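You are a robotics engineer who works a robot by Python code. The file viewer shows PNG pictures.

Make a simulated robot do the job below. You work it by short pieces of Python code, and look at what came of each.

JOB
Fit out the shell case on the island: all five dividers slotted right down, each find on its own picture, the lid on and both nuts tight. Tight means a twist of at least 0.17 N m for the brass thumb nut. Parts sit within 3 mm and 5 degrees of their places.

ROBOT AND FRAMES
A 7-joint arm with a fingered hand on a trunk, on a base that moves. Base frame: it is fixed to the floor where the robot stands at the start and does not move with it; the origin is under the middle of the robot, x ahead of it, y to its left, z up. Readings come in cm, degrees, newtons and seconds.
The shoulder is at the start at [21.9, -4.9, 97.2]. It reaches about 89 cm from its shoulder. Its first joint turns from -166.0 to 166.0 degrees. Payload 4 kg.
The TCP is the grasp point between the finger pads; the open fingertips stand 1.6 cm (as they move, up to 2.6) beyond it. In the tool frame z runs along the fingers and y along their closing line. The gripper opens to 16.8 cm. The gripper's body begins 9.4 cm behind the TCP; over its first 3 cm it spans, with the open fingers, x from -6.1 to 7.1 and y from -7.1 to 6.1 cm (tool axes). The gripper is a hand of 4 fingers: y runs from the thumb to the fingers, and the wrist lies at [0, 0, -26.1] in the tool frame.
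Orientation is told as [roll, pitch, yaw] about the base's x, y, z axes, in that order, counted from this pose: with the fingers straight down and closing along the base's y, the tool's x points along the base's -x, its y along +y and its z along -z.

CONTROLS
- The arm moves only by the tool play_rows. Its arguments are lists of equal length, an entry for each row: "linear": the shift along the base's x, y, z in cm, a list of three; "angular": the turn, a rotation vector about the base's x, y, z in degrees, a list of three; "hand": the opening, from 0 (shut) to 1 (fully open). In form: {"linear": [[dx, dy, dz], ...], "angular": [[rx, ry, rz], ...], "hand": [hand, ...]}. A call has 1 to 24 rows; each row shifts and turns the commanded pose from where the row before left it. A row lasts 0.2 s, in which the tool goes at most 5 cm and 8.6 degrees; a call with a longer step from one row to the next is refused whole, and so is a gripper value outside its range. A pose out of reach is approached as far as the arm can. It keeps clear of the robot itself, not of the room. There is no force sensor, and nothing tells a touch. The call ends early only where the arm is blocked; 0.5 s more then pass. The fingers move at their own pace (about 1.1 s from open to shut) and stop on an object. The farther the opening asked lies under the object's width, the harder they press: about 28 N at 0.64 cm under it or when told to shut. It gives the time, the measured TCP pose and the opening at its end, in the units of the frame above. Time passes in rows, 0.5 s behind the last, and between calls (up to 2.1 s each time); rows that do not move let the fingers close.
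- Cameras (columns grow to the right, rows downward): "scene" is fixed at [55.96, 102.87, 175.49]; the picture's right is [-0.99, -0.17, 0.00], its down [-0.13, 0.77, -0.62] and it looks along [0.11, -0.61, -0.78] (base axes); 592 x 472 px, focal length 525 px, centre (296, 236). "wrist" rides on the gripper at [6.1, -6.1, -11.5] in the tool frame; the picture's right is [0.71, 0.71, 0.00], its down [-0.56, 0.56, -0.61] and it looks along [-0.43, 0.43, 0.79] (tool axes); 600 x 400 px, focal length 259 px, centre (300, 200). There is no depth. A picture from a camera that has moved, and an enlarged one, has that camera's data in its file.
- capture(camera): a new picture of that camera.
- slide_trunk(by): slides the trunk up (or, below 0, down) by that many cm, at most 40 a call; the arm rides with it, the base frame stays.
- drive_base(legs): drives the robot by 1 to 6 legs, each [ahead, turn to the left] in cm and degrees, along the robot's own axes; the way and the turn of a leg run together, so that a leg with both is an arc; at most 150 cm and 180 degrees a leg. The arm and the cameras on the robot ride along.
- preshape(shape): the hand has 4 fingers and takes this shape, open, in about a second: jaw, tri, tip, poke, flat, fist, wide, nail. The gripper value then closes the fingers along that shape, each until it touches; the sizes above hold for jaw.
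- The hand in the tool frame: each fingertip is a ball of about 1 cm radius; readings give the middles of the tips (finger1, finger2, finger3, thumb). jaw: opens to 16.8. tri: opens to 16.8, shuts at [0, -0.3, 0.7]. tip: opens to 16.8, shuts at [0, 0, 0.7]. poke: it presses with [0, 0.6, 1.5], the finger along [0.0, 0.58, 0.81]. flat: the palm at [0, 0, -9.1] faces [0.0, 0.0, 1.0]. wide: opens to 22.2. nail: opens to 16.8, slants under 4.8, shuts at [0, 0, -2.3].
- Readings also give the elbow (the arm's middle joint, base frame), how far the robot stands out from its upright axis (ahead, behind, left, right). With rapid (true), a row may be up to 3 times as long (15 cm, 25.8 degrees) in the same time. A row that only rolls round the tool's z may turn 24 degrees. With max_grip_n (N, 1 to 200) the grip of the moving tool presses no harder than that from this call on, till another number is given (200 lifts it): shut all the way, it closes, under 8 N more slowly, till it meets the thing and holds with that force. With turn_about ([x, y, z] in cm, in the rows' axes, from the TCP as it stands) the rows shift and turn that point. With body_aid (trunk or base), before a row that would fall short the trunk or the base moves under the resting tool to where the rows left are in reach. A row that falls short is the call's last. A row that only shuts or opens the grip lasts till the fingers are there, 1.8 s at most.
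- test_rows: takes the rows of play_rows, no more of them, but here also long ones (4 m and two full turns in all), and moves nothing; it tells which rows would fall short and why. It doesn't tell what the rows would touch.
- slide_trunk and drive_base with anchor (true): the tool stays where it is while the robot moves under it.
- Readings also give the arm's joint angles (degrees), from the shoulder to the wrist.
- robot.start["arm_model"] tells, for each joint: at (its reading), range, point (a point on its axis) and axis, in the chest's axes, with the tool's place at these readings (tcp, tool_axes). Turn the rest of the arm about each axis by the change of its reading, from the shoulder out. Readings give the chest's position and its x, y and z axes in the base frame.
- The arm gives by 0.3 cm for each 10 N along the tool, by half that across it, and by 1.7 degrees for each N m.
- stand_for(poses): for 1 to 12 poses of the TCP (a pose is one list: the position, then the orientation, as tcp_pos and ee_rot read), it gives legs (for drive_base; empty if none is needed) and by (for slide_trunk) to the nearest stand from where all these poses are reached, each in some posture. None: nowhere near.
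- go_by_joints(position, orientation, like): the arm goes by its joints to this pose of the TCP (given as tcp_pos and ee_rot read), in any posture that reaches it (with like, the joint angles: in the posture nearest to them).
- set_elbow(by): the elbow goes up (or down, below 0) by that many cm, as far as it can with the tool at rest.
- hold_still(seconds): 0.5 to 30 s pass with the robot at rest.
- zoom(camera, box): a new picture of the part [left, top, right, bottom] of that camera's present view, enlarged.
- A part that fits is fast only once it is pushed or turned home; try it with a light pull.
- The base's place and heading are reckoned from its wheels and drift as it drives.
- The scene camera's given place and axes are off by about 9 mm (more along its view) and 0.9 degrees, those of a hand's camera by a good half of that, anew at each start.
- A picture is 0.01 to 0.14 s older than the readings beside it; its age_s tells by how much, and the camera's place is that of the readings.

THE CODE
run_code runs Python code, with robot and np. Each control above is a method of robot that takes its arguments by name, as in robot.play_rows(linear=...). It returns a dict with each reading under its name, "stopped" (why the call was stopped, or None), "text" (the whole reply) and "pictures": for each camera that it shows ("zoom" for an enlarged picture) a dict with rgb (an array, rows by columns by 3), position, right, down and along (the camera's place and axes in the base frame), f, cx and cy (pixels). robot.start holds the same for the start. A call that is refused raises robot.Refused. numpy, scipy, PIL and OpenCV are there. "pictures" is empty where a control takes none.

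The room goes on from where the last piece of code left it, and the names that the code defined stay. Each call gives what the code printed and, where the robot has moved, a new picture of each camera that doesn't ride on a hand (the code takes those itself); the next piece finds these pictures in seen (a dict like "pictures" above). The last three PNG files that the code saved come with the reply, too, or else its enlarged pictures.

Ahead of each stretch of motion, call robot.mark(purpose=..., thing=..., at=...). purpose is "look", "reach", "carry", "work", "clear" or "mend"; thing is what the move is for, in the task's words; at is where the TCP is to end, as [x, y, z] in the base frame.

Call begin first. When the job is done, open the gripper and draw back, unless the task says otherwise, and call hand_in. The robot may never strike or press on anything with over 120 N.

Request:
begin()

```text
The code runs in /workdir/runs/start0.
time_s: 0.0
tcp_pos: [42.66, 3.05, 114.2]
ee_rot: [0.0, 0.0, -0.1]
grip_width: 16.79
shape: jaw
fingertips: [[9.34, 0.02, 0.69], [0.0, 9.33, 0.69], [-9.33, 0.03, 0.67], [0.01, -9.33, 0.72]]
joint angles: [17.2, -38.0, -18.9, 97.8, 0.0, 101.2, -69.1]
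elbow: [16.97, -6.55, 131.12]
trunk travel left (down, up): [-53.6, 5.4]
robot x, y, heading: [0.53, 0.21, -0.3]
stands out: [53.2, 25.5, 26.7, 26.7]
chest position: [0.04, 0.05, 105.1]
chest axes: [[1.0, 0.0, 0.0], [0.0, 1.0, 0.0], [0.0, 0.0, 1.0]]
at 0 s; pictures: scene
```

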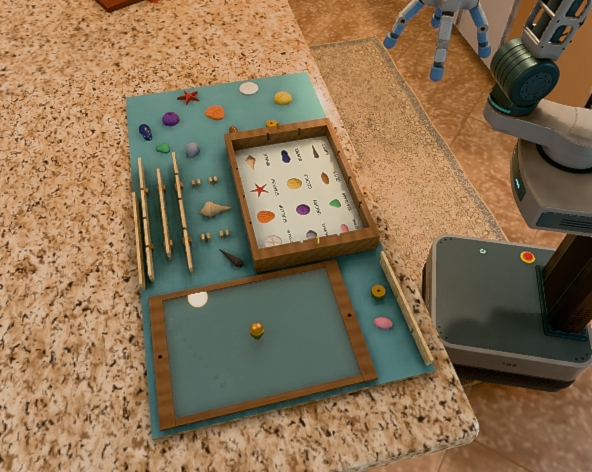

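```python
import numpy as np, json
from PIL import Image
print({k:v for k,v in robot.start.items() if k not in('pictures','text')})
print(robot.start['text'])
def save(p,name,scale=1):
    im=Image.fromarray(np.asarray(p['rgb']).astype(np.uint8))
    if scale!=1: im=im.resize((int(im.width*scale),int(im.height*scale)),Image.LANCZOS)
    im.save(name)
def info(p): return {k:(np.round(v,4).tolist() if k!='rgb' else np.shape(v)) for k,v in p.items()}
r=robot.zoom(camera='scene',box=[210,105,390,285]); z1=r['pictures']['zoom']; print(info(z1)); save(z1,'z1.png')
r=robot.zoom(camera='scene',box=[115,135,275,295]); z2=r['pictures']['zoom']; save(z2,'z2.png')
r=robot.zoom(camera='scene',box=[120,60,330,170]); z3=r['pictures']['zoom']; save(z3,'z3.png')
```

```text
{'stopped': None, 'time_s': 0.0, 'tcp_pos': [42.66, 3.05, 114.2], 'ee_rot': [0.0, 0.0, -0.1], 'grip_width': 16.79, 'shape': 'jaw', 'fingertips': [[9.34, 0.02, 0.69], [0.0, 9.33, 0.69], [-9.33, 0.03, 0.67], [0.01, -9.33, 0.72]], 'joint angles': [17.2, -38.0, -18.9, 97.8, 0.0, 101.2, -69.1], 'elbow': [16.97, -6.55, 131.12], 'trunk travel left (down, up)': [-53.6, 5.4], 'robot x, y, heading': [0.53, 0.21, -0.3], 'stands out': [53.2, 25.5, 26.7, 26.7], 'chest position': [0.04, 0.05, 105.1], 'chest axes': [[1.0, 0.0, 0.0], [0.0, 1.0, 0.0], [0.0, 0.0, 1.0]], 'arm_model': {'at': [17.17, -38.02, -18.95, 97.75, -0.03, 101.19, -69.13], 'range': [[-164.0, 164.0], [-135.0, 135.0], [-84.0, 118.0], [2.0, 147.0], [-84.0, 84.0], [-115.0, 115.0], [-172.0, 172.0]], 'point': [[6.0, 0.0, -15.97], [21.86, -4.9, -7.97], [21.86, -4.9, 0.01], [17.08, -6.73, 25.98], [35.82, 0.41, 33.61], [42.68, 3.03, 35.07], [42.68, 3.03, 28.07]], 'axis': [[0.0, 0.0, -1.0], [0.0, 0.0, -1.0], [-0.356, 0.9345, 0.0], [-0.356, 0.9345, 0.0], [0.1814, 0.0691, -0.981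], [-0.3564, 0.9343, -0.0001], [0.0, -0.0001, -1.0]], 'slides': [False, False, False, False, False, False, False], 'tcp': [42.68, 3.03, 8.99], 'tool_axes': [[-1.0, -0.0001, 0.0], [-0.0001, 1.0, -0.0001], [0.0, -0.0001, -1.0]]}}
time_s: 0.0
tcp_pos: [42.66, 3.05, 114.2]
ee_rot: [0.0, 0.0, -0.1]
grip_width: 16.79
shape: jaw
fingertips: [[9.34, 0.02, 0.69], [0.0, 9.33, 0.69], [-9.33, 0.03, 0.67], [0.01, -9.33, 0.72]]
joint angles: [17.2, -38.0, -18.9, 97.8, 0.0, 101.2, -69.1]
elbow: [16.97, -6.55, 131.12]
trunk travel left (down, up): [-53.6, 5.4]
robot x, y, heading: [0.53, 0.21, -0.3]
stands out: [53.2, 25.5, 26.7, 26.7]
chest position: [0.04, 0.05, 105.1]
chest axes: [[1.0, 0.0, 0.0], [0.0, 1.0, 0.0], [0.0, 0.0, 1.0]]
{'position': [55.96, 102.87, 175.49], 'right': [-0.9851, -0.1717, 0.0], 'down': [-0.1347, 0.7726, -0.6205], 'along': [0.1065, -0.6112, -0.7842], 'f': 1377.3, 'cx': 285.5, 'cy': 343.5, 'age_s': 0.093, 'rgb': (472, 592, 3)}
at 0 s; pictures: z1.png, z2.png, z3.png
```

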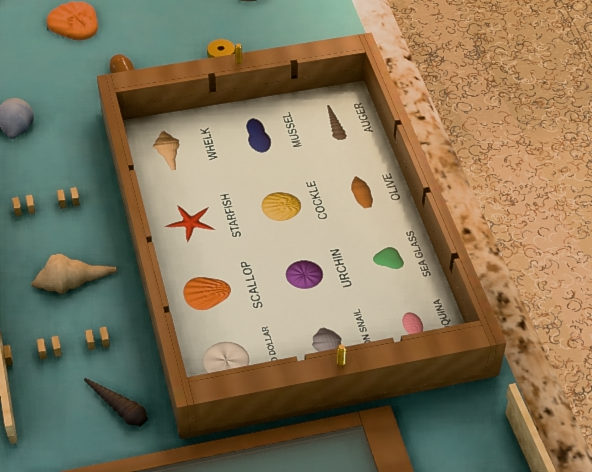

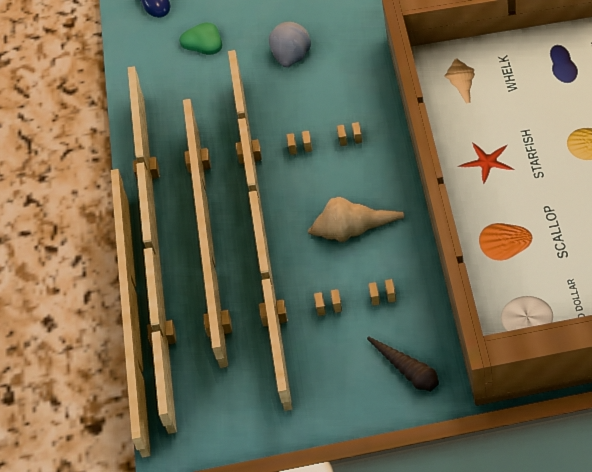

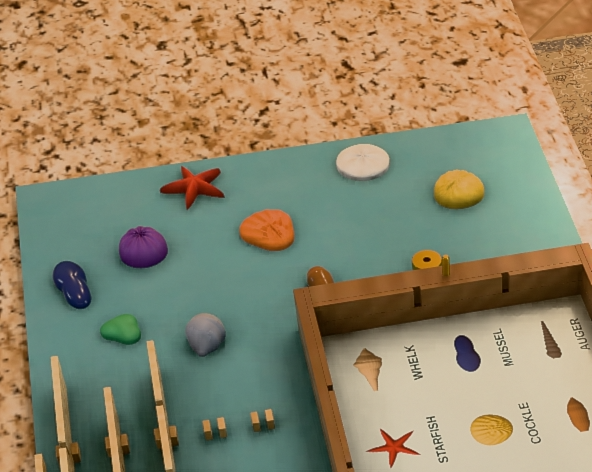

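```python
r=robot.zoom(camera='scene',box=[320,235,450,375]); z4=r['pictures']['zoom']; save(z4,'z4.png')
r=robot.zoom(camera='scene',box=[135,245,395,445]); z5=r['pictures']['zoom']; save(z5,'z5.png')
r=robot.capture(camera='wrist'); w0=r['pictures']['wrist']; print(info(w0)); save(w0,'w0.png',2)
s0=robot.capture(camera='scene')['pictures']['scene']; print(info(s0))
```

```text
{'position': [36.6, -3.05, 125.59], 'right': [-0.7084, 0.7058, -0.0002], 'down': [0.5564, 0.5587, 0.6151], 'along': [0.4343, 0.4357, -0.7885], 'f': 259.0, 'cx': 300.0, 'cy': 200.0, 'age_s': 0.023, 'rgb': (400, 600, 3)}
{'position': [55.96, 102.87, 175.49], 'right': [-0.9851, -0.1717, 0.0], 'down': [-0.1347, 0.7726, -0.6205], 'along': [0.1065, -0.6112, -0.7842], 'f': 525.2, 'cx': 296.0, 'cy': 236.0, 'age_s': 0.093, 'rgb': (472, 592, 3)}
at 0 s; pictures: z4.png, z5.png, w0.png
```

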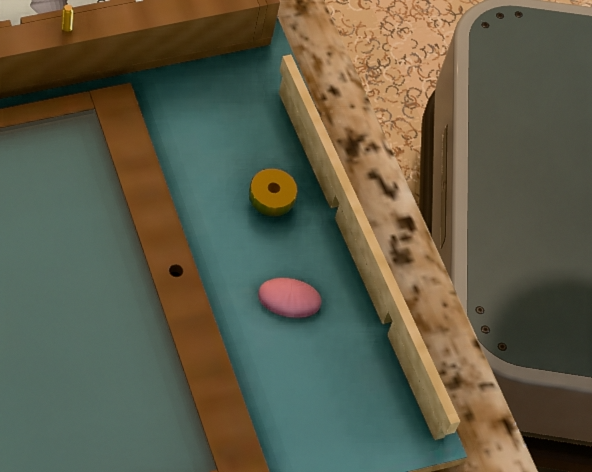

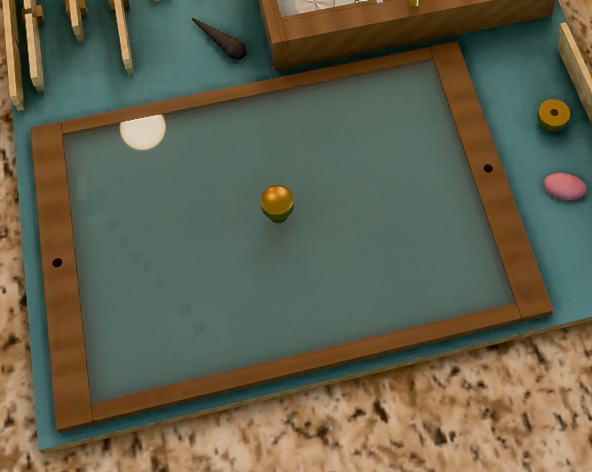

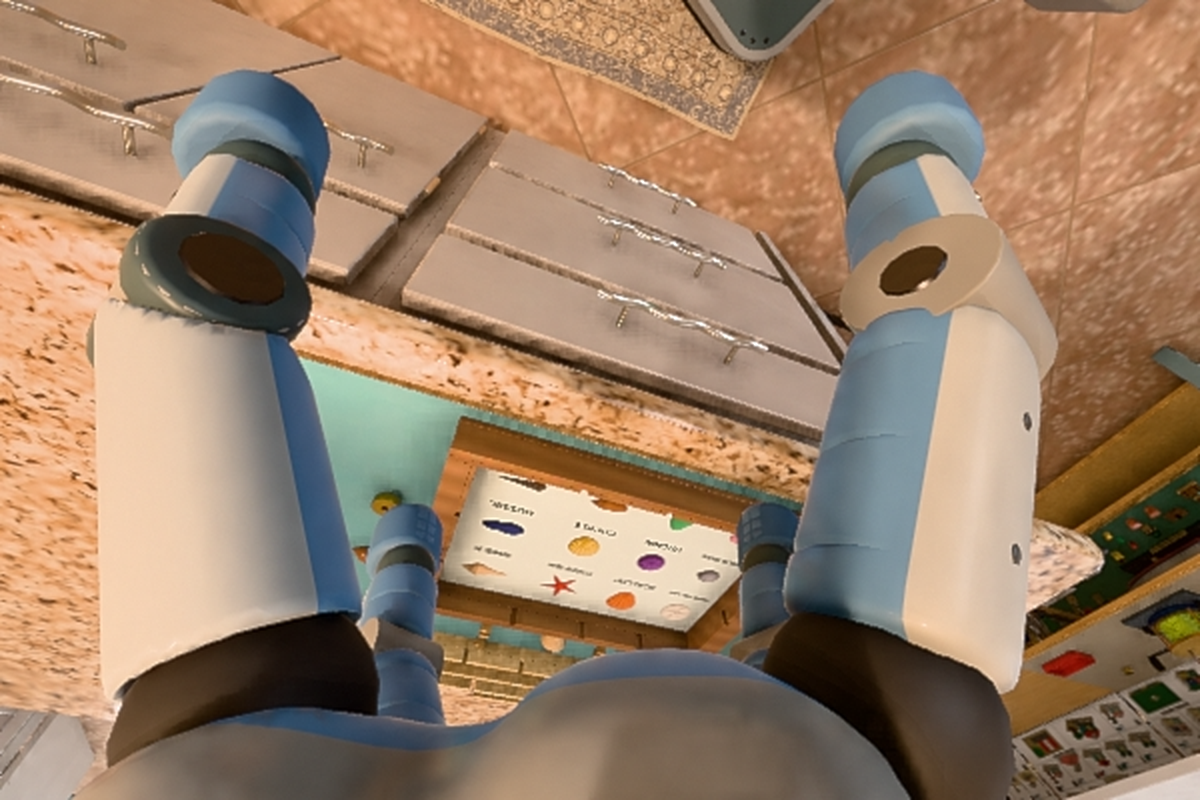

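```python
r=robot.zoom(camera='wrist',box=[170,190,390,350]); zw=r['pictures']['zoom']; save(zw,'zw.png',2); print(info(zw))
r=robot.zoom(camera='scene',box=[215,110,345,210]); z6=r['pictures']['zoom']; save(z6,'z6.png',2); print(info(z6))
r=robot.zoom(camera='scene',box=[240,175,390,285]); z7=r['pictures']['zoom']; save(z7,'z7.png',2); print(info(z7))
```

```text
{'position': [36.6, -3.05, 125.59], 'right': [-0.7084, 0.7058, -0.0002], 'down': [0.5564, 0.5587, 0.6151], 'along': [0.4343, 0.4357, -0.7885], 'f': 647.4, 'cx': 350.0, 'cy': 25.0, 'age_s': 0.023, 'rgb': (400, 600, 3)}
{'position': [55.96, 102.87, 175.49], 'right': [-0.9851, -0.1717, 0.0], 'down': [-0.1347, 0.7726, -0.6205], 'along': [0.1065, -0.6112, -0.7842], 'f': 2391.8, 'cx': 368.9, 'cy': 582.1, 'age_s': 0.093, 'rgb': (472, 592, 3)}
{'position': [55.96, 102.87, 175.49], 'right': [-0.9851, -0.1717, 0.0], 'down': [-0.1347, 0.7726, -0.6205], 'along': [0.1065, -0.6112, -0.7842], 'f': 2072.9, 'cx': 221.0, 'cy': 259.7, 'age_s': 0.093, 'rgb': (472, 592, 3)}
at 0 s; pictures: zw.png, z6.png, z7.png
```

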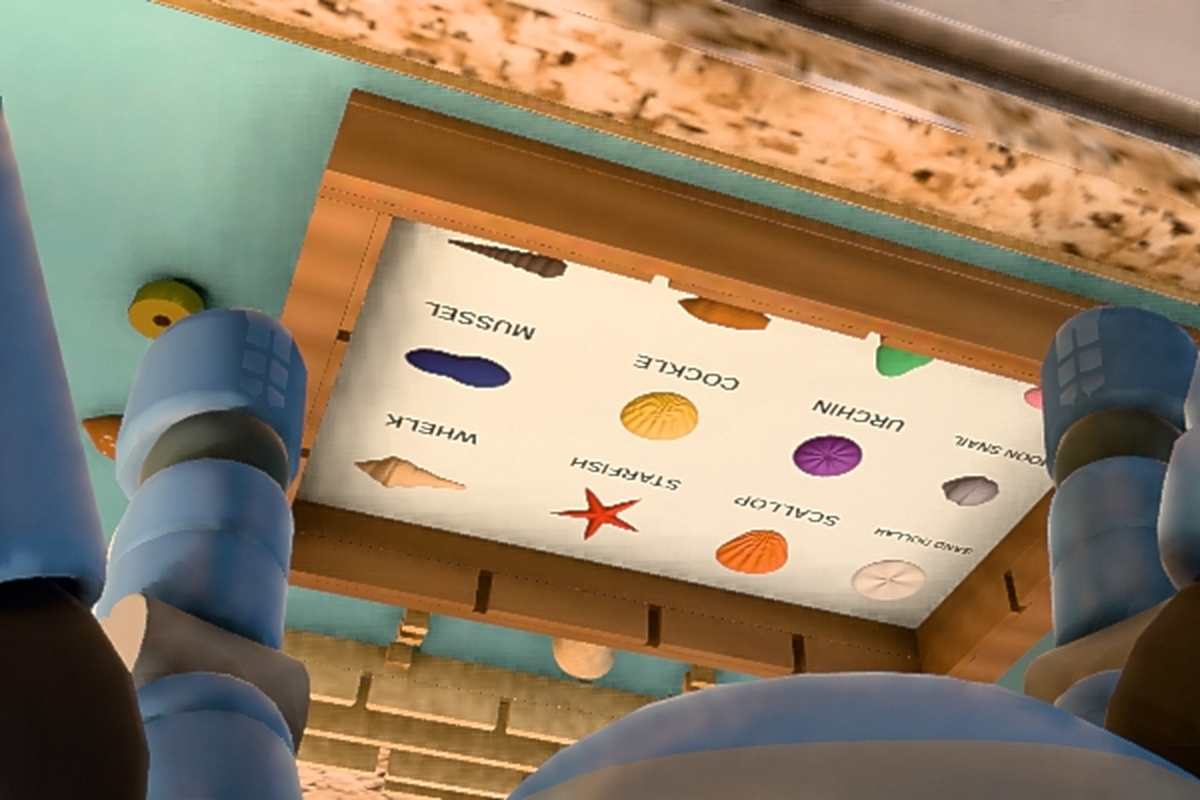

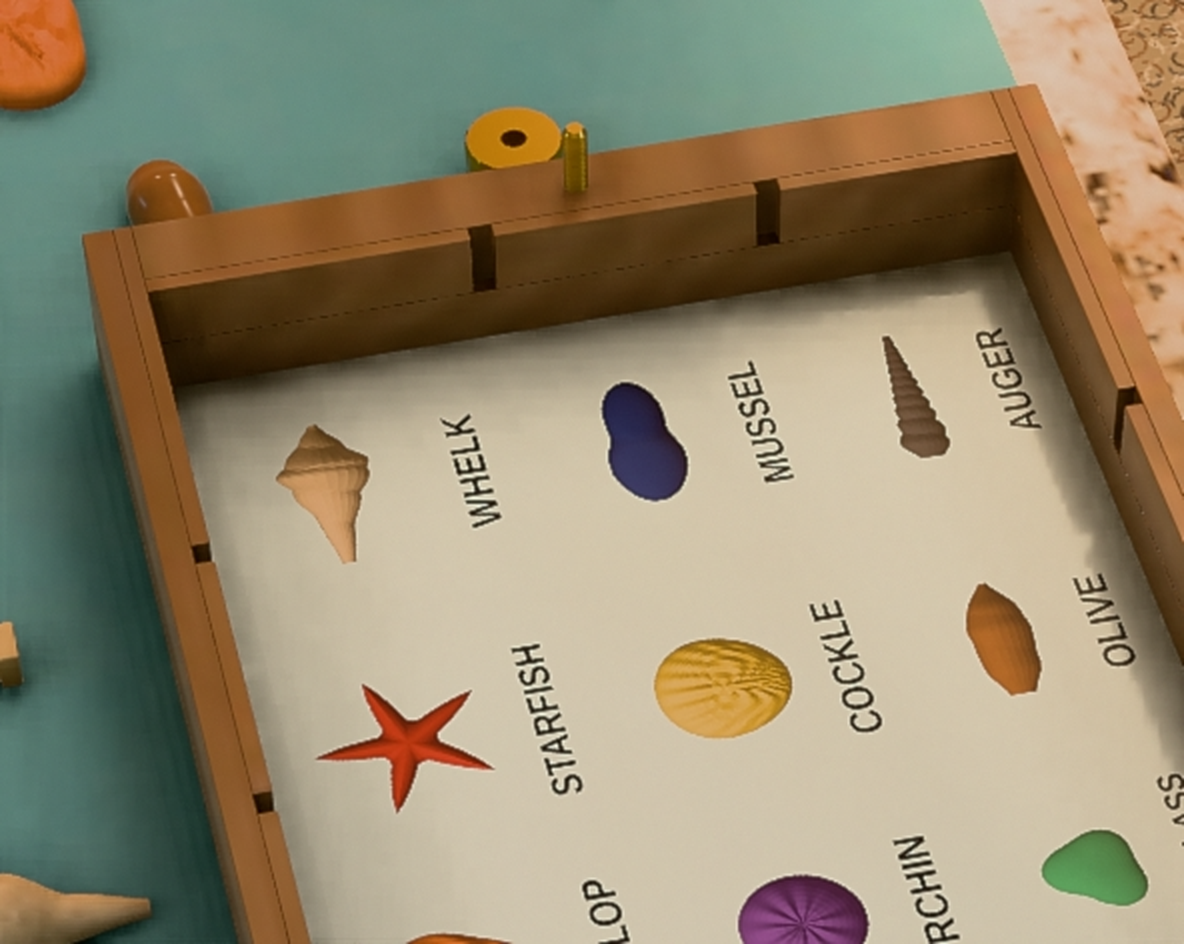

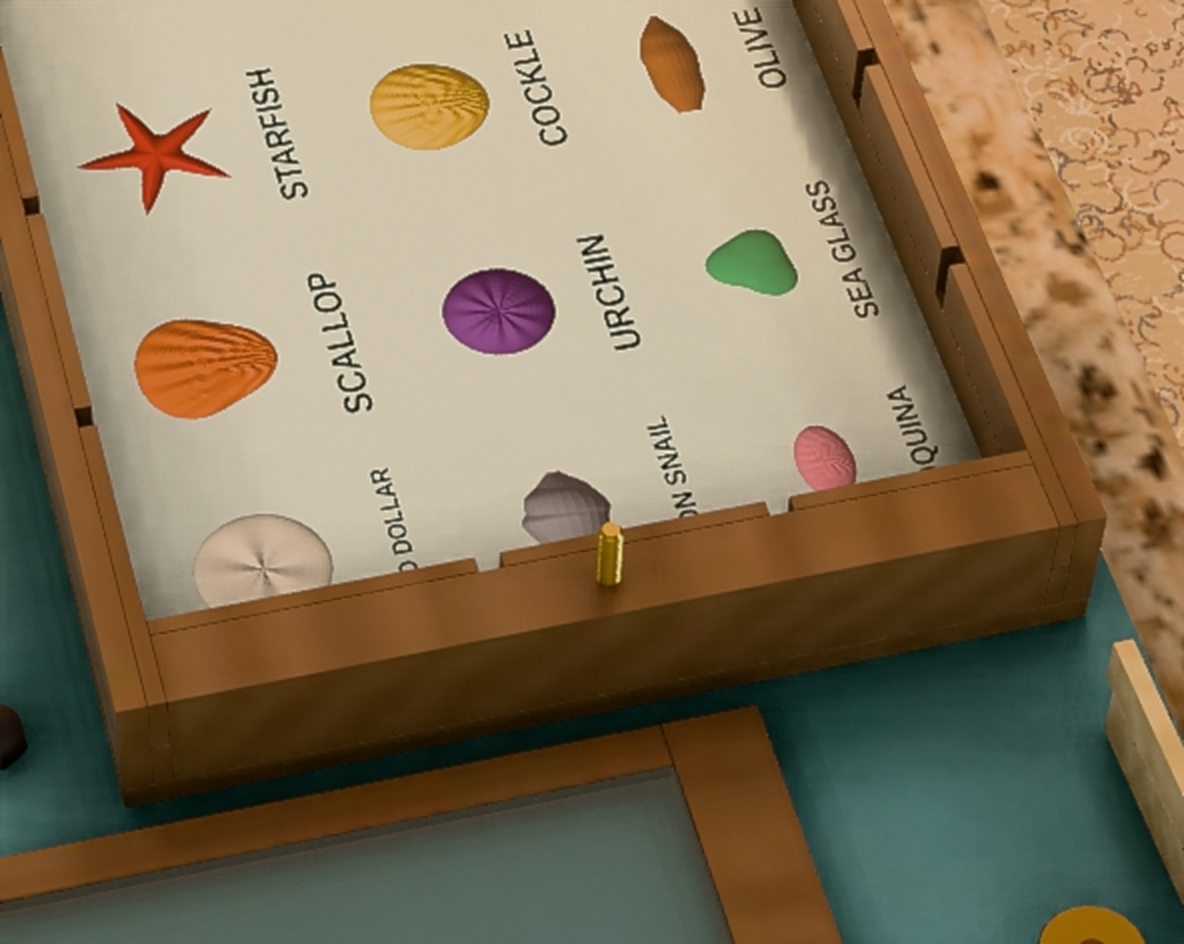

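```python
def ray(p,u,v,s=1):
    # u,v in an image saved with scale s (pixel-centre convention left as is)
    u=u/s; v=v/s
    d=np.array(p['along'])+np.array(p['right'])*(u-p['cx'])/p['f']+np.array(p['down'])*(v-p['cy'])/p['f']
    return np.array(p['position'],float),d/np.linalg.norm(d)
def tri(rays):
    A=np.zeros((3,3));b=np.zeros(3)
    for o,d in rays:
        M=np.eye(3)-np.outer(d,d);A+=M;b+=M@o
    X=np.linalg.solve(A,b)
    return X,[np.linalg.norm(np.cross(X-o,d)) for o,d in rays]
def onz(p,u,v,z,s=1):
    o,d=ray(p,u,v,s); return o+d*(z-o[2])/d[2]
def proj(p,X,s=1):
    X=np.array(X,float)-np.array(p['position']); z=X@np.array(p['along'])
    return np.stack([(p['cx']+p['f']*(X@np.array(p['right']))/z)*s,(p['cy']+p['f']*(X@np.array(p['down']))/z)*s],-1)
np.set_printoptions(precision=2,suppress=True,linewidth=150)
pairs={'star':((z6,406,745),(zw,600,514)),'cockle':((z6,723,688),(zw,659,415)),'urchin':((z7,499,312),(zw,827,456)),'dollar':((z7,263,570),(zw,889,580)),
'rim corner':((z6,1036,85),(zw,326,170)),'in corner':((z6,1016,153),(zw,393,217)),'nut':((z6,513,138),(zw,161,320)),'floorcorner':((z6,176,385),(zw,298,500))}
for k,(a,b) in pairs.items():
    print(k,*tri([ray(*a,2),ray(*b,2)]))
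```

```text
star [75.97 29.29 94.14] [np.float64(0.8916144937443075), np.float64(0.8916144937443212)]
cockle [69.04 26.18 94.18] [np.float64(0.8613954176460691), np.float64(0.861395417646046)]
urchin [66.02 32.95 94.14] [np.float64(0.7797976138348545), np.float64(0.779797613834832)]
dollar [70.41 42.23 94.05] [np.float64(0.7709930512982667), np.float64(0.7709930512982803)]
rim corner [64.29  7.64 97.59] [np.float64(0.9920203990673392), np.float64(0.9920203990673441)]
in corner [64.43 10.28 97.59] [np.float64(0.9662681683273601), np.float64(0.9662681683273802)]
nut [77.6   8.84 94.8 ] [np.float64(1.0689568862112393), np.float64(1.0689568862111931)]
floorcorner [83.95 19.15 94.62] [np.float64(1.0443406139924634), np.float64(1.044340613992462)]
at 0 s; pictures: none, as the robot has not moved
```

```python
import cv2
def ortho(p,z,x0,x1,y0,y1,ppc=10,grid=5,name=None):
    # picture: up = +x, left = +y
    xs=np.arange(x1,x0,-1/ppc); ys=np.arange(y1,y0,-1/ppc)
    X,Y=np.meshgrid(xs,ys,indexing='ij')
    uv=proj(p,np.stack([X,Y,np.full_like(X,z)],-1)).astype(np.float32)
    im=cv2.remap(np.asarray(p['rgb']).astype(np.uint8),uv[...,0]-0.5,uv[...,1]-0.5,cv2.INTER_CUBIC)
    if grid:
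        for gx in np.arange(np.ceil(x0/grid)*grid,x1,grid):
            r=int((x1-gx)*ppc); cv2.line(im,(0,r),(12,r),(255,255,255),1); cv2.putText(im,'%g'%gx,(14,r+4),0,0.4,(255,255,255),1)
            for gy in np.arange(np.ceil(y0/grid)*grid,y1,grid):
                c=int((y1-gy)*ppc); cv2.drawMarker(im,(c,r),(255,255,255),cv2.MARKER_CROSS,5,1)
        for gy in np.arange(np.ceil(y0/grid)*grid,y1,grid):
            c=int((y1-gy)*ppc); cv2.putText(im,'%g'%gy,(c-8,12),0,0.4,(255,255,255),1)
    if name: Image.fromarray(im).save(name)
    return im
ortho(s0,93.3,20,115,-15,95,ppc=10,name='o.png');
r=robot.zoom(camera='scene',box=[122,145,222,225]); z8=r['pictures']['zoom']; save(z8,'z8.png',2)
r=robot.zoom(camera='scene',box=[125,215,225,295]); z9=r['pictures']['zoom']; save(z9,'z9.png',2)
```

```text
at 0 s; pictures: o.png, z8.png, z9.png
```

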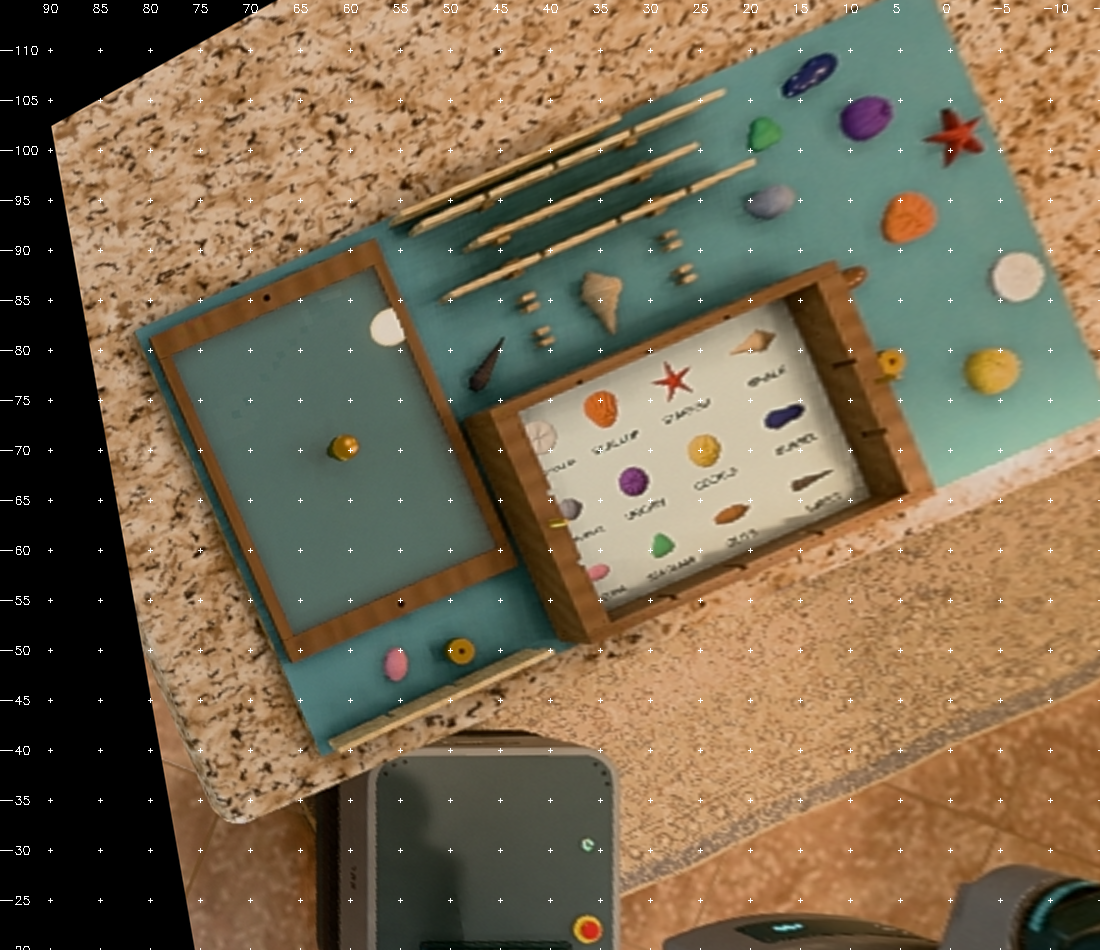

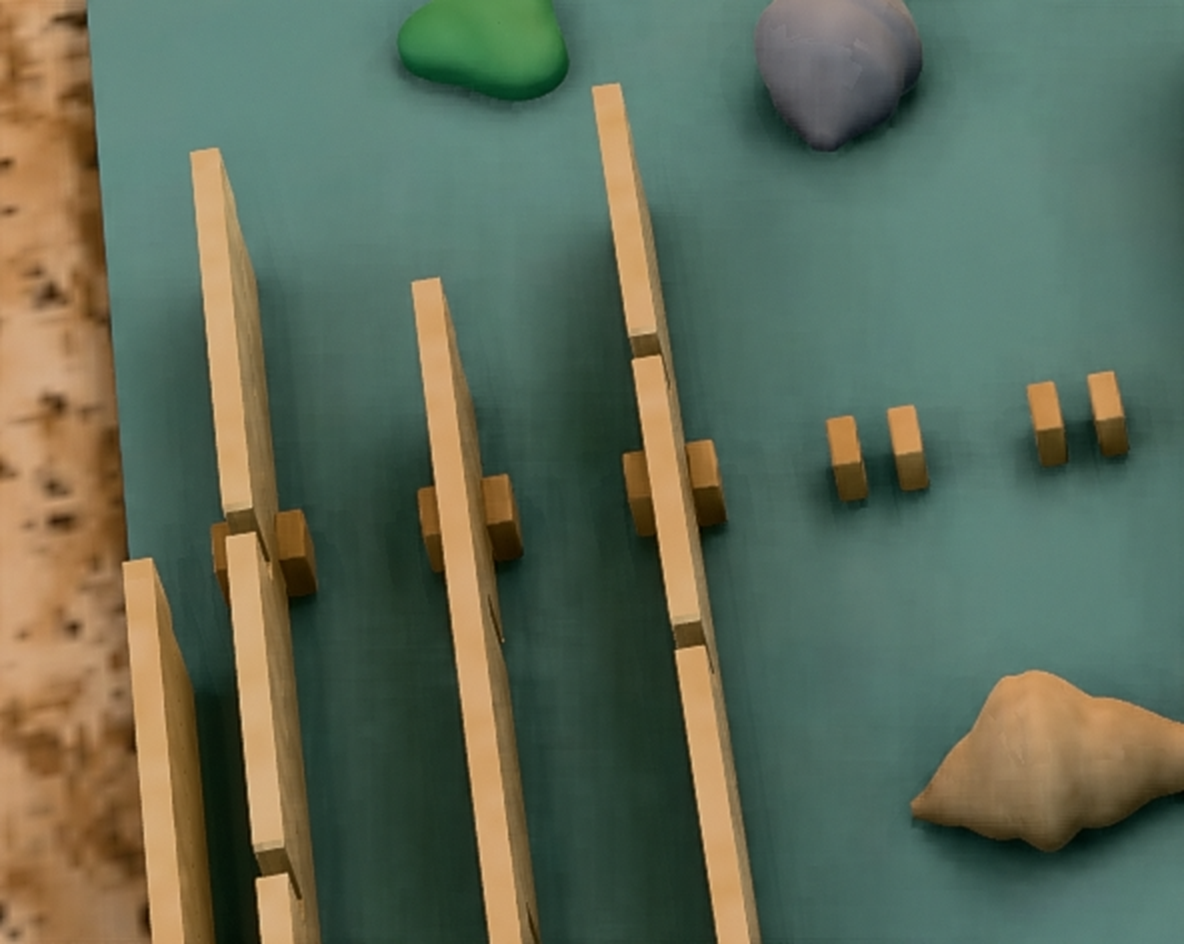

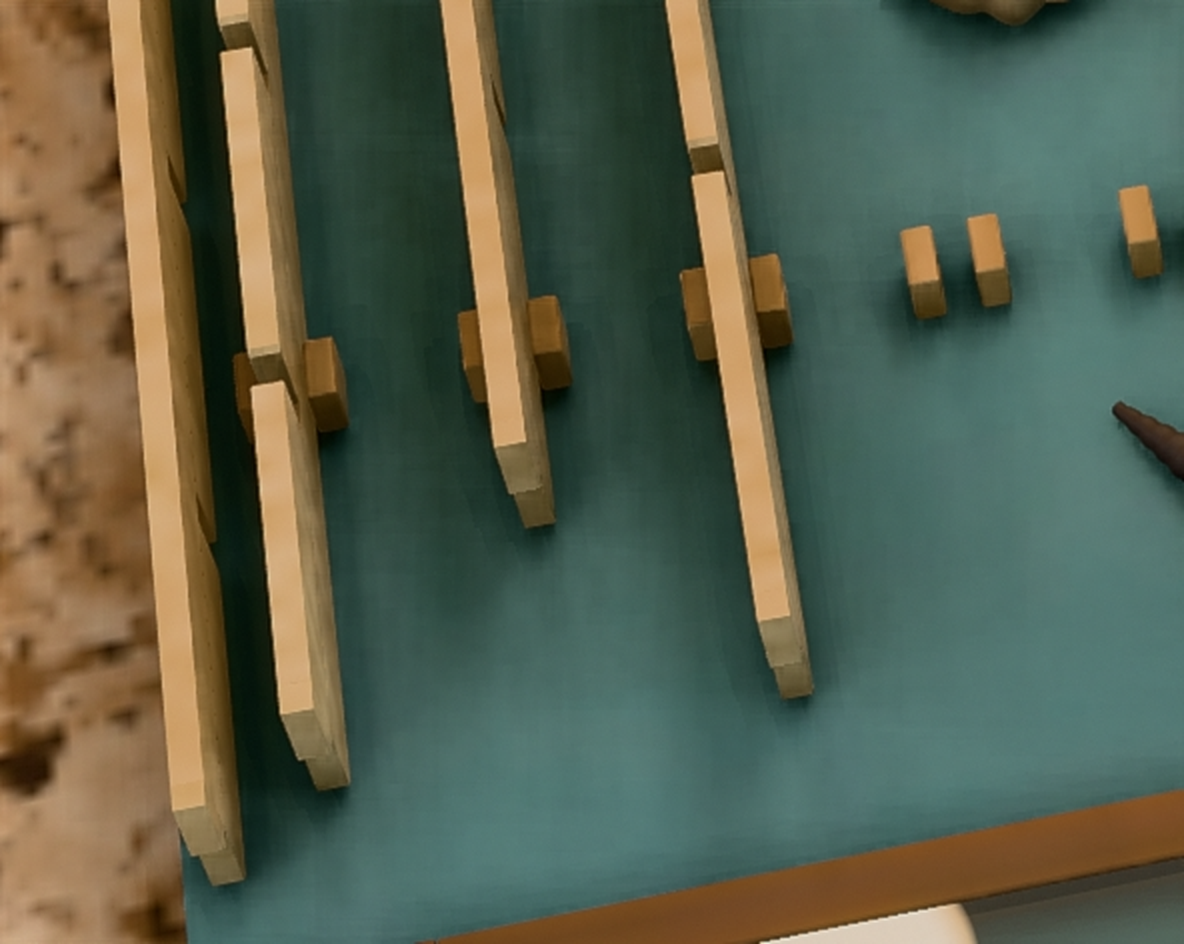

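```python
r=robot.zoom(camera='scene',box=[360,0,592,240]); z10=r['pictures']['zoom']; save(z10,'z10.png',2)
r=robot.zoom(camera='scene',box=[380,200,592,472]); z11=r['pictures']['zoom']; save(z11,'z11.png',2)
poses=[[96.4,47.3,96,0,0,-65],[107,14,95,0,0,-65],[101,-1,95,0,0,-65],[70,60,97,0,0,-65],[45,51,96,0,0,-65],[69,26,96,0,0,-65],[78,-4,95,0,0,-65]]
for ps in [poses,poses[:1],poses[1:2],poses[2:]]:
    try:
        r=robot.stand_for(poses=ps); print(r['text'] if r else r)
    except Exception as e: print(e)
```

```text
legs: None
by: None
legs: None
by: None
legs: None
by: None
legs: None
by: None
at 0 s; pictures: scene, z10.png, z11.png
```

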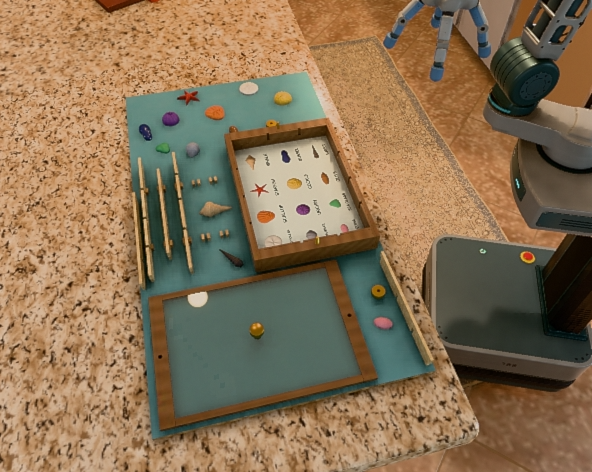

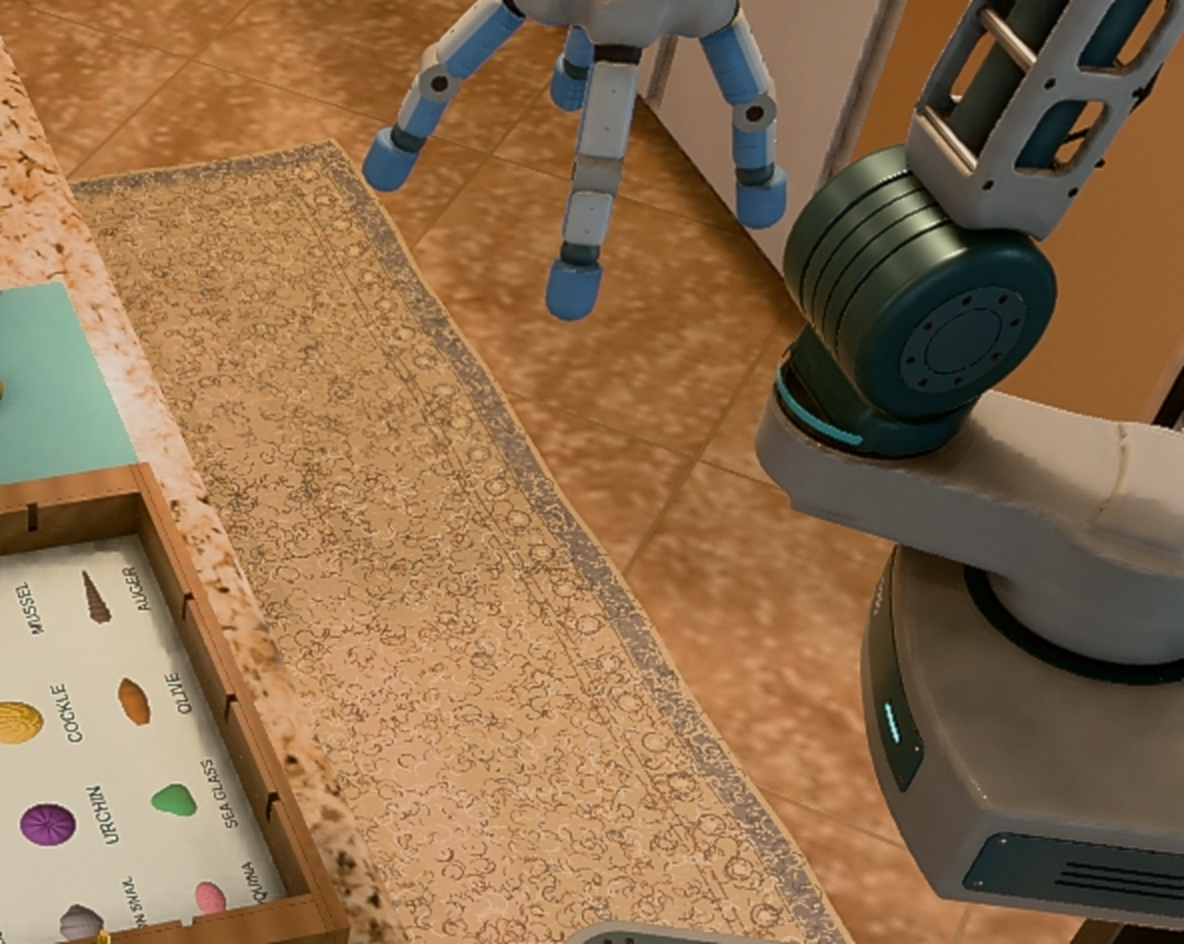

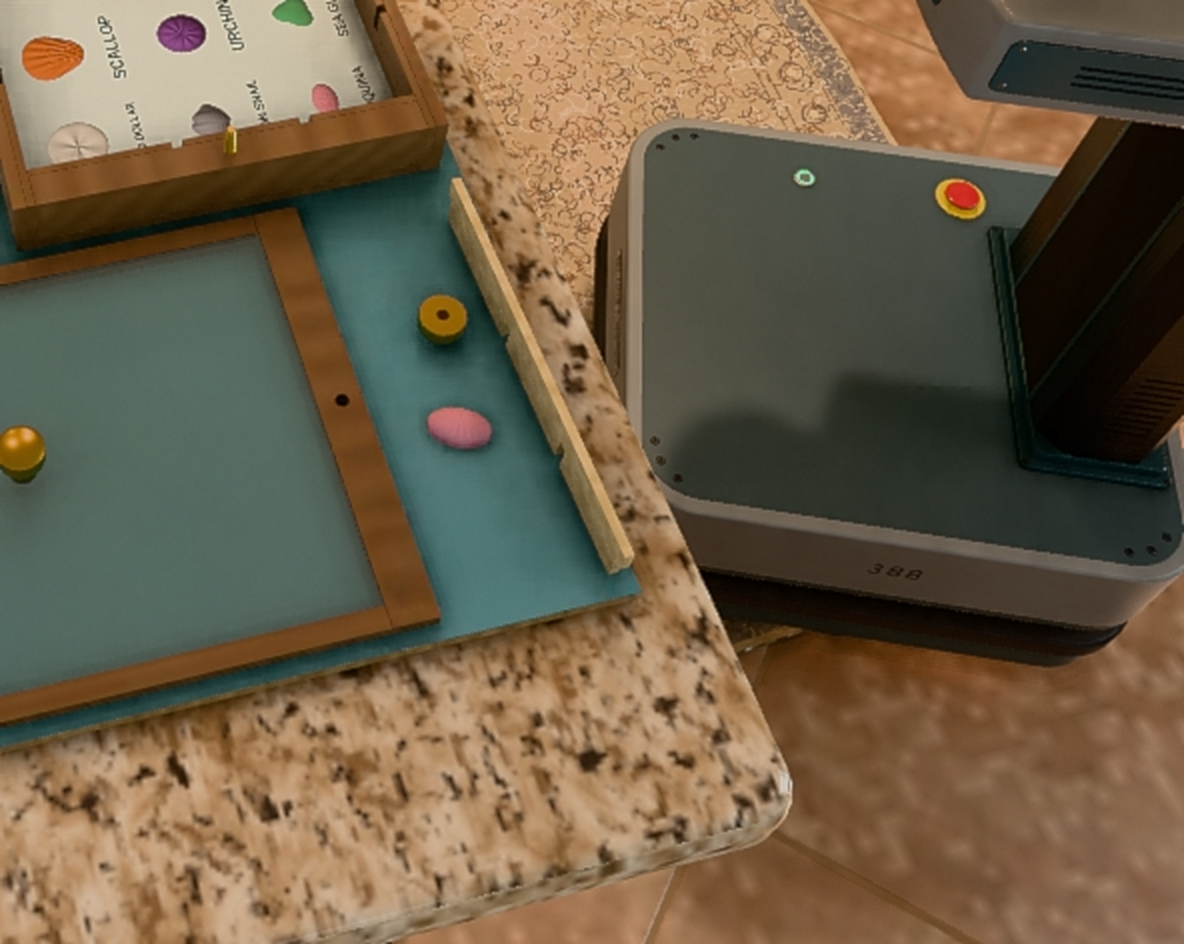

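```python
from scipy.spatial.transform import Rotation as Rot
from scipy.optimize import least_squares
AM=robot.start['arm_model']
R0=np.diag([-1.,1,-1])
def rpy2R(rpy): return Rot.from_euler('xyz',rpy,degrees=True).as_matrix()@R0
def R2rpy(R): return Rot.from_matrix(R@R0.T).as_euler('xyz',degrees=True)
def fk(q,allp=False):
    R=np.eye(3);t=np.zeros(3);pts=[]
    for i in range(7):
        p=np.array(AM['point'][i]);a=np.array(AM['axis'][i]);a=a/np.linalg.norm(a)
        pts.append(R@p+t)
        Ri=Rot.from_rotvec(a*np.radians(q[i]-AM['at'][i])).as_matrix()
        t=t+R@(p-Ri@p);R=R@Ri
    P=R@np.array(AM['tcp'])+t; RR=R@np.array(AM['tool_axes']).T
    return (P,RR,np.array(pts)) if allp else (P,RR)
P,R,pts=fk([0,0,90,2,0,88,0],True); print(P,R,pts)
for d in [20,25,28,30,32,34]:
    r=robot.test_rows(linear=[[d,-3,-18]],angular=[[0,0,0]],hand=[1]); print(d,r['text'].replace('\n',' | '))
for ps in [[[69,26,96,0,0,-65]],[[69,26,96,0,0,25]],[[80,26,96,0,0,25]],[[90,26,96,0,0,25]],[[96,47,96,0,0,25]]]:
    print(ps,robot.stand_for(poses=ps)['text'])
```

```text
[ 77.57  -0.   -27.07] [[ 0.  1. -0.]
 [ 1. -0. -0.]
 [-0. -0. -1.]] [[  6.     0.   -15.97]
 [ 22.6    0.    -7.97]
 [ 22.6    0.     0.01]
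 [ 48.82  -0.01  -3.58]
 [ 70.09  -0.    -0.73]
 [ 77.57  -0.    -0.99]
 [ 77.57  -0.    -7.99]]
20 every row is in reach | fingertips at the last pose, as now bent (base frame): [[53.4, 0.0, 95.5], [62.7, 9.3, 95.5], [72.0, 0.0, 95.5], [62.7, -9.3, 95.5]]
25 every row is in reach | fingertips at the last pose, as now bent (base frame): [[58.4, 0.0, 95.5], [67.7, 9.3, 95.5], [77.0, 0.0, 95.5], [67.7, -9.3, 95.5]]
28 every row is in reach | fingertips at the last pose, as now bent (base frame): [[61.4, 0.0, 95.5], [70.7, 9.3, 95.5], [80.0, 0.0, 95.5], [70.7, -9.3, 95.5]]
30 every row is in reach | fingertips at the last pose, as now bent (base frame): [[63.4, 0.0, 95.5], [72.7, 9.3, 95.5], [82.0, 0.0, 95.5], [72.7, -9.3, 95.5]]
32 every row is in reach | fingertips at the last pose, as now bent (base frame): [[65.4, 0.0, 95.5], [74.7, 9.3, 95.5], [84.0, 0.0, 95.5], [74.7, -9.3, 95.5]]
34 would fall short: row 1 (row 1: the arm can't take that pose from this posture; short by 1.8 cm and 0.0 degrees; the last pose is in reach with the trunk moved by 5.0 cm; with body_aid the robot looks for a place from which the rows are in reach) | fingertips at the last pose, as now bent (base frame): [[67.4, 0.0, 95.5], [76.7, 9.3, 95.5], [86.0, 0.0, 95.5], [76.7, -9.3, 95.5]]
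[[69, 26, 96, 0, 0, -65]] legs: [[0.0, 26.6], [16.77, 0.0], [0.0, -26.6]]
by: 0.0
[[69, 26, 96, 0, 0, 25]] legs: [[0.0, 26.6], [16.77, 0.0], [0.0, -26.6]]
by: 0.0
[[80, 26, 96, 0, 0, 25]] legs: [[0.0, 45.0], [21.21, 0.0], [0.0, -30.0]]
by: 0.0
[[90, 26, 96, 0, 0, 25]] legs: [[0.0, 18.4], [23.72, 0.0], [0.0, -3.4]]
by: 0.0
[[96, 47, 96, 0, 0, 25]] legs: None
by: None
at 0 s; pictures: scene
```

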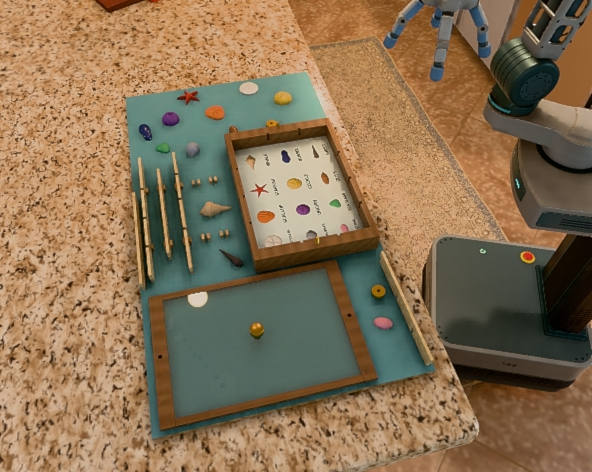

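```python
def uv(P,a=25): 
    c,s=np.cos(np.radians(a)),np.sin(np.radians(a)); return np.array([P[0]*c+P[1]*s,-P[0]*s+P[1]*c,P[2]])
for z in [0,5,10,15]:
    print(z,[uv(onz(w0,u,v,z,2)) for u,v in [(500,128),(755,228),(210,0),(487,118)]])
# counter edge
for z in [92,93]:
    print('wrist',[uv(onz(zw,u,v,z,2)) for u,v in [(520,10),(1190,195),(160,0),(1190,300)]])
    print('scene',[uv(onz(z11,u,v,z,2)) for u,v in [(400,0),(600,370),(770,740),(638,592)]],[uv(onz(s0,u,v,z)) for u,v in [(290,0),(305,72),(125,97),(153,437)]])
r=robot.zoom(camera='wrist',box=[160,30,430,210]); zw2=r['pictures']['zoom']; save(zw2,'zw2.png',2)
print(proj(z10,[[52,3.05,113.5],[42.66,12.38,113.5],[33.3,3.05,113.5],[42.66,-6.28,113.5]],2))
```

```text
0 [array([ 60.73, -30.93,   0.  ]), array([60.86, 32.66,  0.  ]), array([ 58.21, -88.33,   0.  ]), array([ 59.79, -34.01,   0.  ])]
5 [array([ 59.58, -30.42,   5.  ]), array([59.7 , 30.63,  5.  ]), array([ 57.16, -85.54,   5.  ]), array([ 58.68, -33.39,   5.  ])]
10 [array([ 58.44, -29.92,  10.  ]), array([58.55, 28.6 , 10.  ]), array([ 56.11, -82.75,  10.  ]), array([ 57.57, -32.76,  10.  ])]
15 [array([ 57.29, -29.41,  15.  ]), array([57.4 , 26.58, 15.  ]), array([ 55.06, -79.96,  15.  ]), array([ 56.46, -32.13,  15.  ])]
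wrist [array([ 56.95, -15.22,  92.  ]), array([56.65,  9.64, 92.  ]), array([ 60.52, -26.12,  92.  ]), array([61.5 , 12.81, 92.  ])]
scene [array([59.9 ,  0.23, 92.  ]), array([58.68, 27.84, 92.  ]), array([59.1 , 48.09, 92.  ]), array([61.95, 39.83, 92.  ])] [array([ 54.11, -86.06,  92.  ]), array([ 59.95, -47.91,  92.  ]), array([107.45, -49.49,  92.  ]), array([108.84,  38.52,  92.  ])]
wrist [array([ 56.21, -15.31,  93.  ]), array([55.91,  8.81, 93.  ]), array([ 59.67, -25.89,  93.  ]), array([60.62, 11.89, 93.  ])]
scene [array([60.31,  1.06, 93.  ]), array([59.11, 28.34, 93.  ]), array([59.52, 48.35, 93.  ]), array([62.33, 40.18, 93.  ])] [array([ 54.59, -84.2 ,  93.  ]), array([ 60.36, -46.5 ,  93.  ]), array([107.29, -48.07,  93.  ]), array([108.67,  38.89,  93.  ])]
[[417.82 207.02]
 [596.97 330.52]
 [780.18 242.15]
 [597.29 128.91]]
at 0 s; pictures: zw2.png
```

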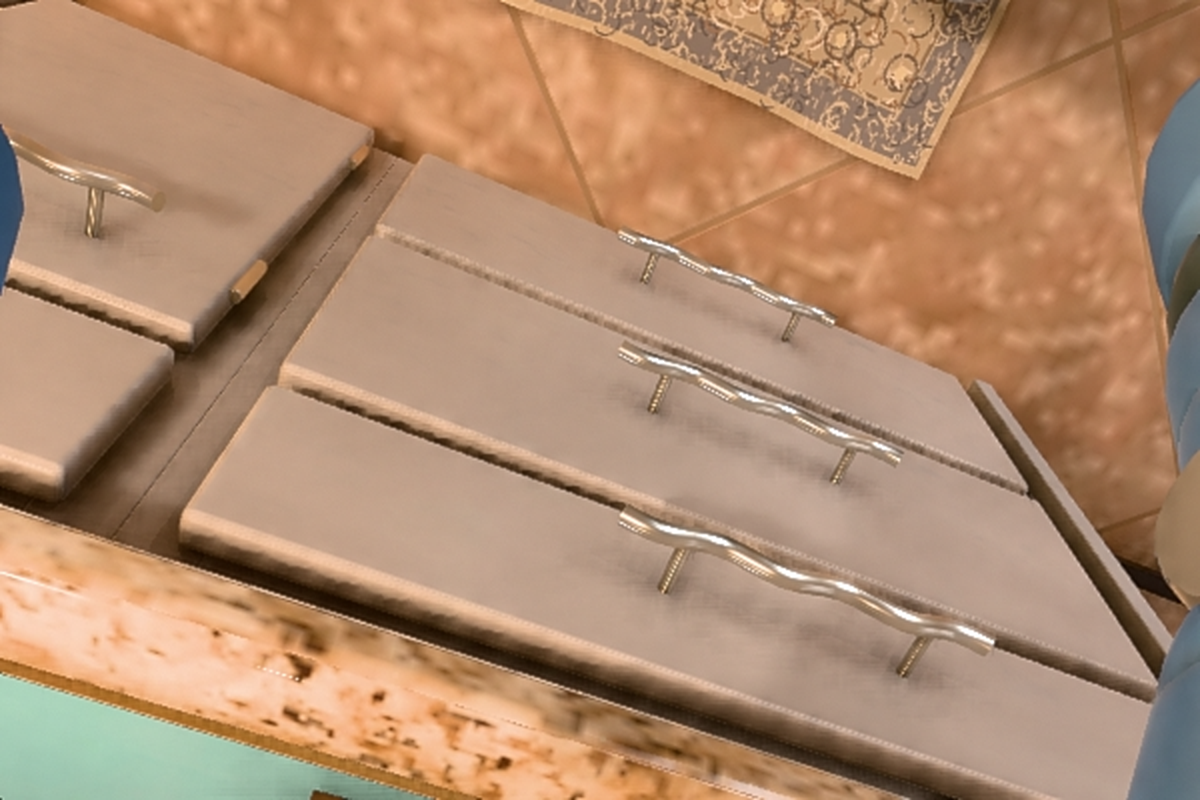

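```python
r=robot.zoom(camera='wrist',box=[330,0,450,60]); zw3=r['pictures']['zoom']; save(zw3,'zw3.png',2)
r=robot.zoom(camera='scene',box=[375,0,505,100]); z12=r['pictures']['zoom']; save(z12,'z12.png',2)
r=robot.zoom(camera='scene',box=[410,290,510,390]); z13=r['pictures']['zoom']; save(z13,'z13.png',2)
a=np.radians(25); U=np.array([np.cos(a),np.sin(a),0]); V=np.array([-np.sin(a),np.cos(a),0])
def onplane(p,u,v,n,dd,s=1):
    o,d=ray(p,u,v,s); return o+d*(dd-o@n)/(d@n)
for ud in [58,59.5]:
  for b,t in [((645,282),(658,248)),((652,412),(668,370)),((664,592),(690,538)),((786,340),(800,307)),((902,676),(930,628))]:
    B=onplane(zw2,*b,U,ud,2); T=onplane(zw2,*t,V,B@V,2); T2=onz(zw2,*t,B[2],2); print(uv(B),uv(T2))
```

```text
[58.   -6.62 23.43] [55.07 -6.57 23.43]
[58.   -6.62 52.59] [55.08 -6.65 52.59]
[58.   -6.49 75.86] [54.83 -6.39 75.86]
[58.    6.44 24.65] [55.06  6.38 24.65]
[58.    6.58 76.59] [54.97  6.5  76.59]
[59.5  -5.96 17.56] [56.4  -5.9  17.56]
[59.5  -5.95 48.4 ] [56.41 -5.98 48.4 ]
[59.5  -5.81 73.  ] [56.15 -5.71 73.  ]
[59.5   7.86 18.85] [56.39  7.79 18.85]
[59.5   8.01 73.77] [56.3   7.92 73.77]
at 0 s; pictures: zw3.png, z12.png, z13.png
```

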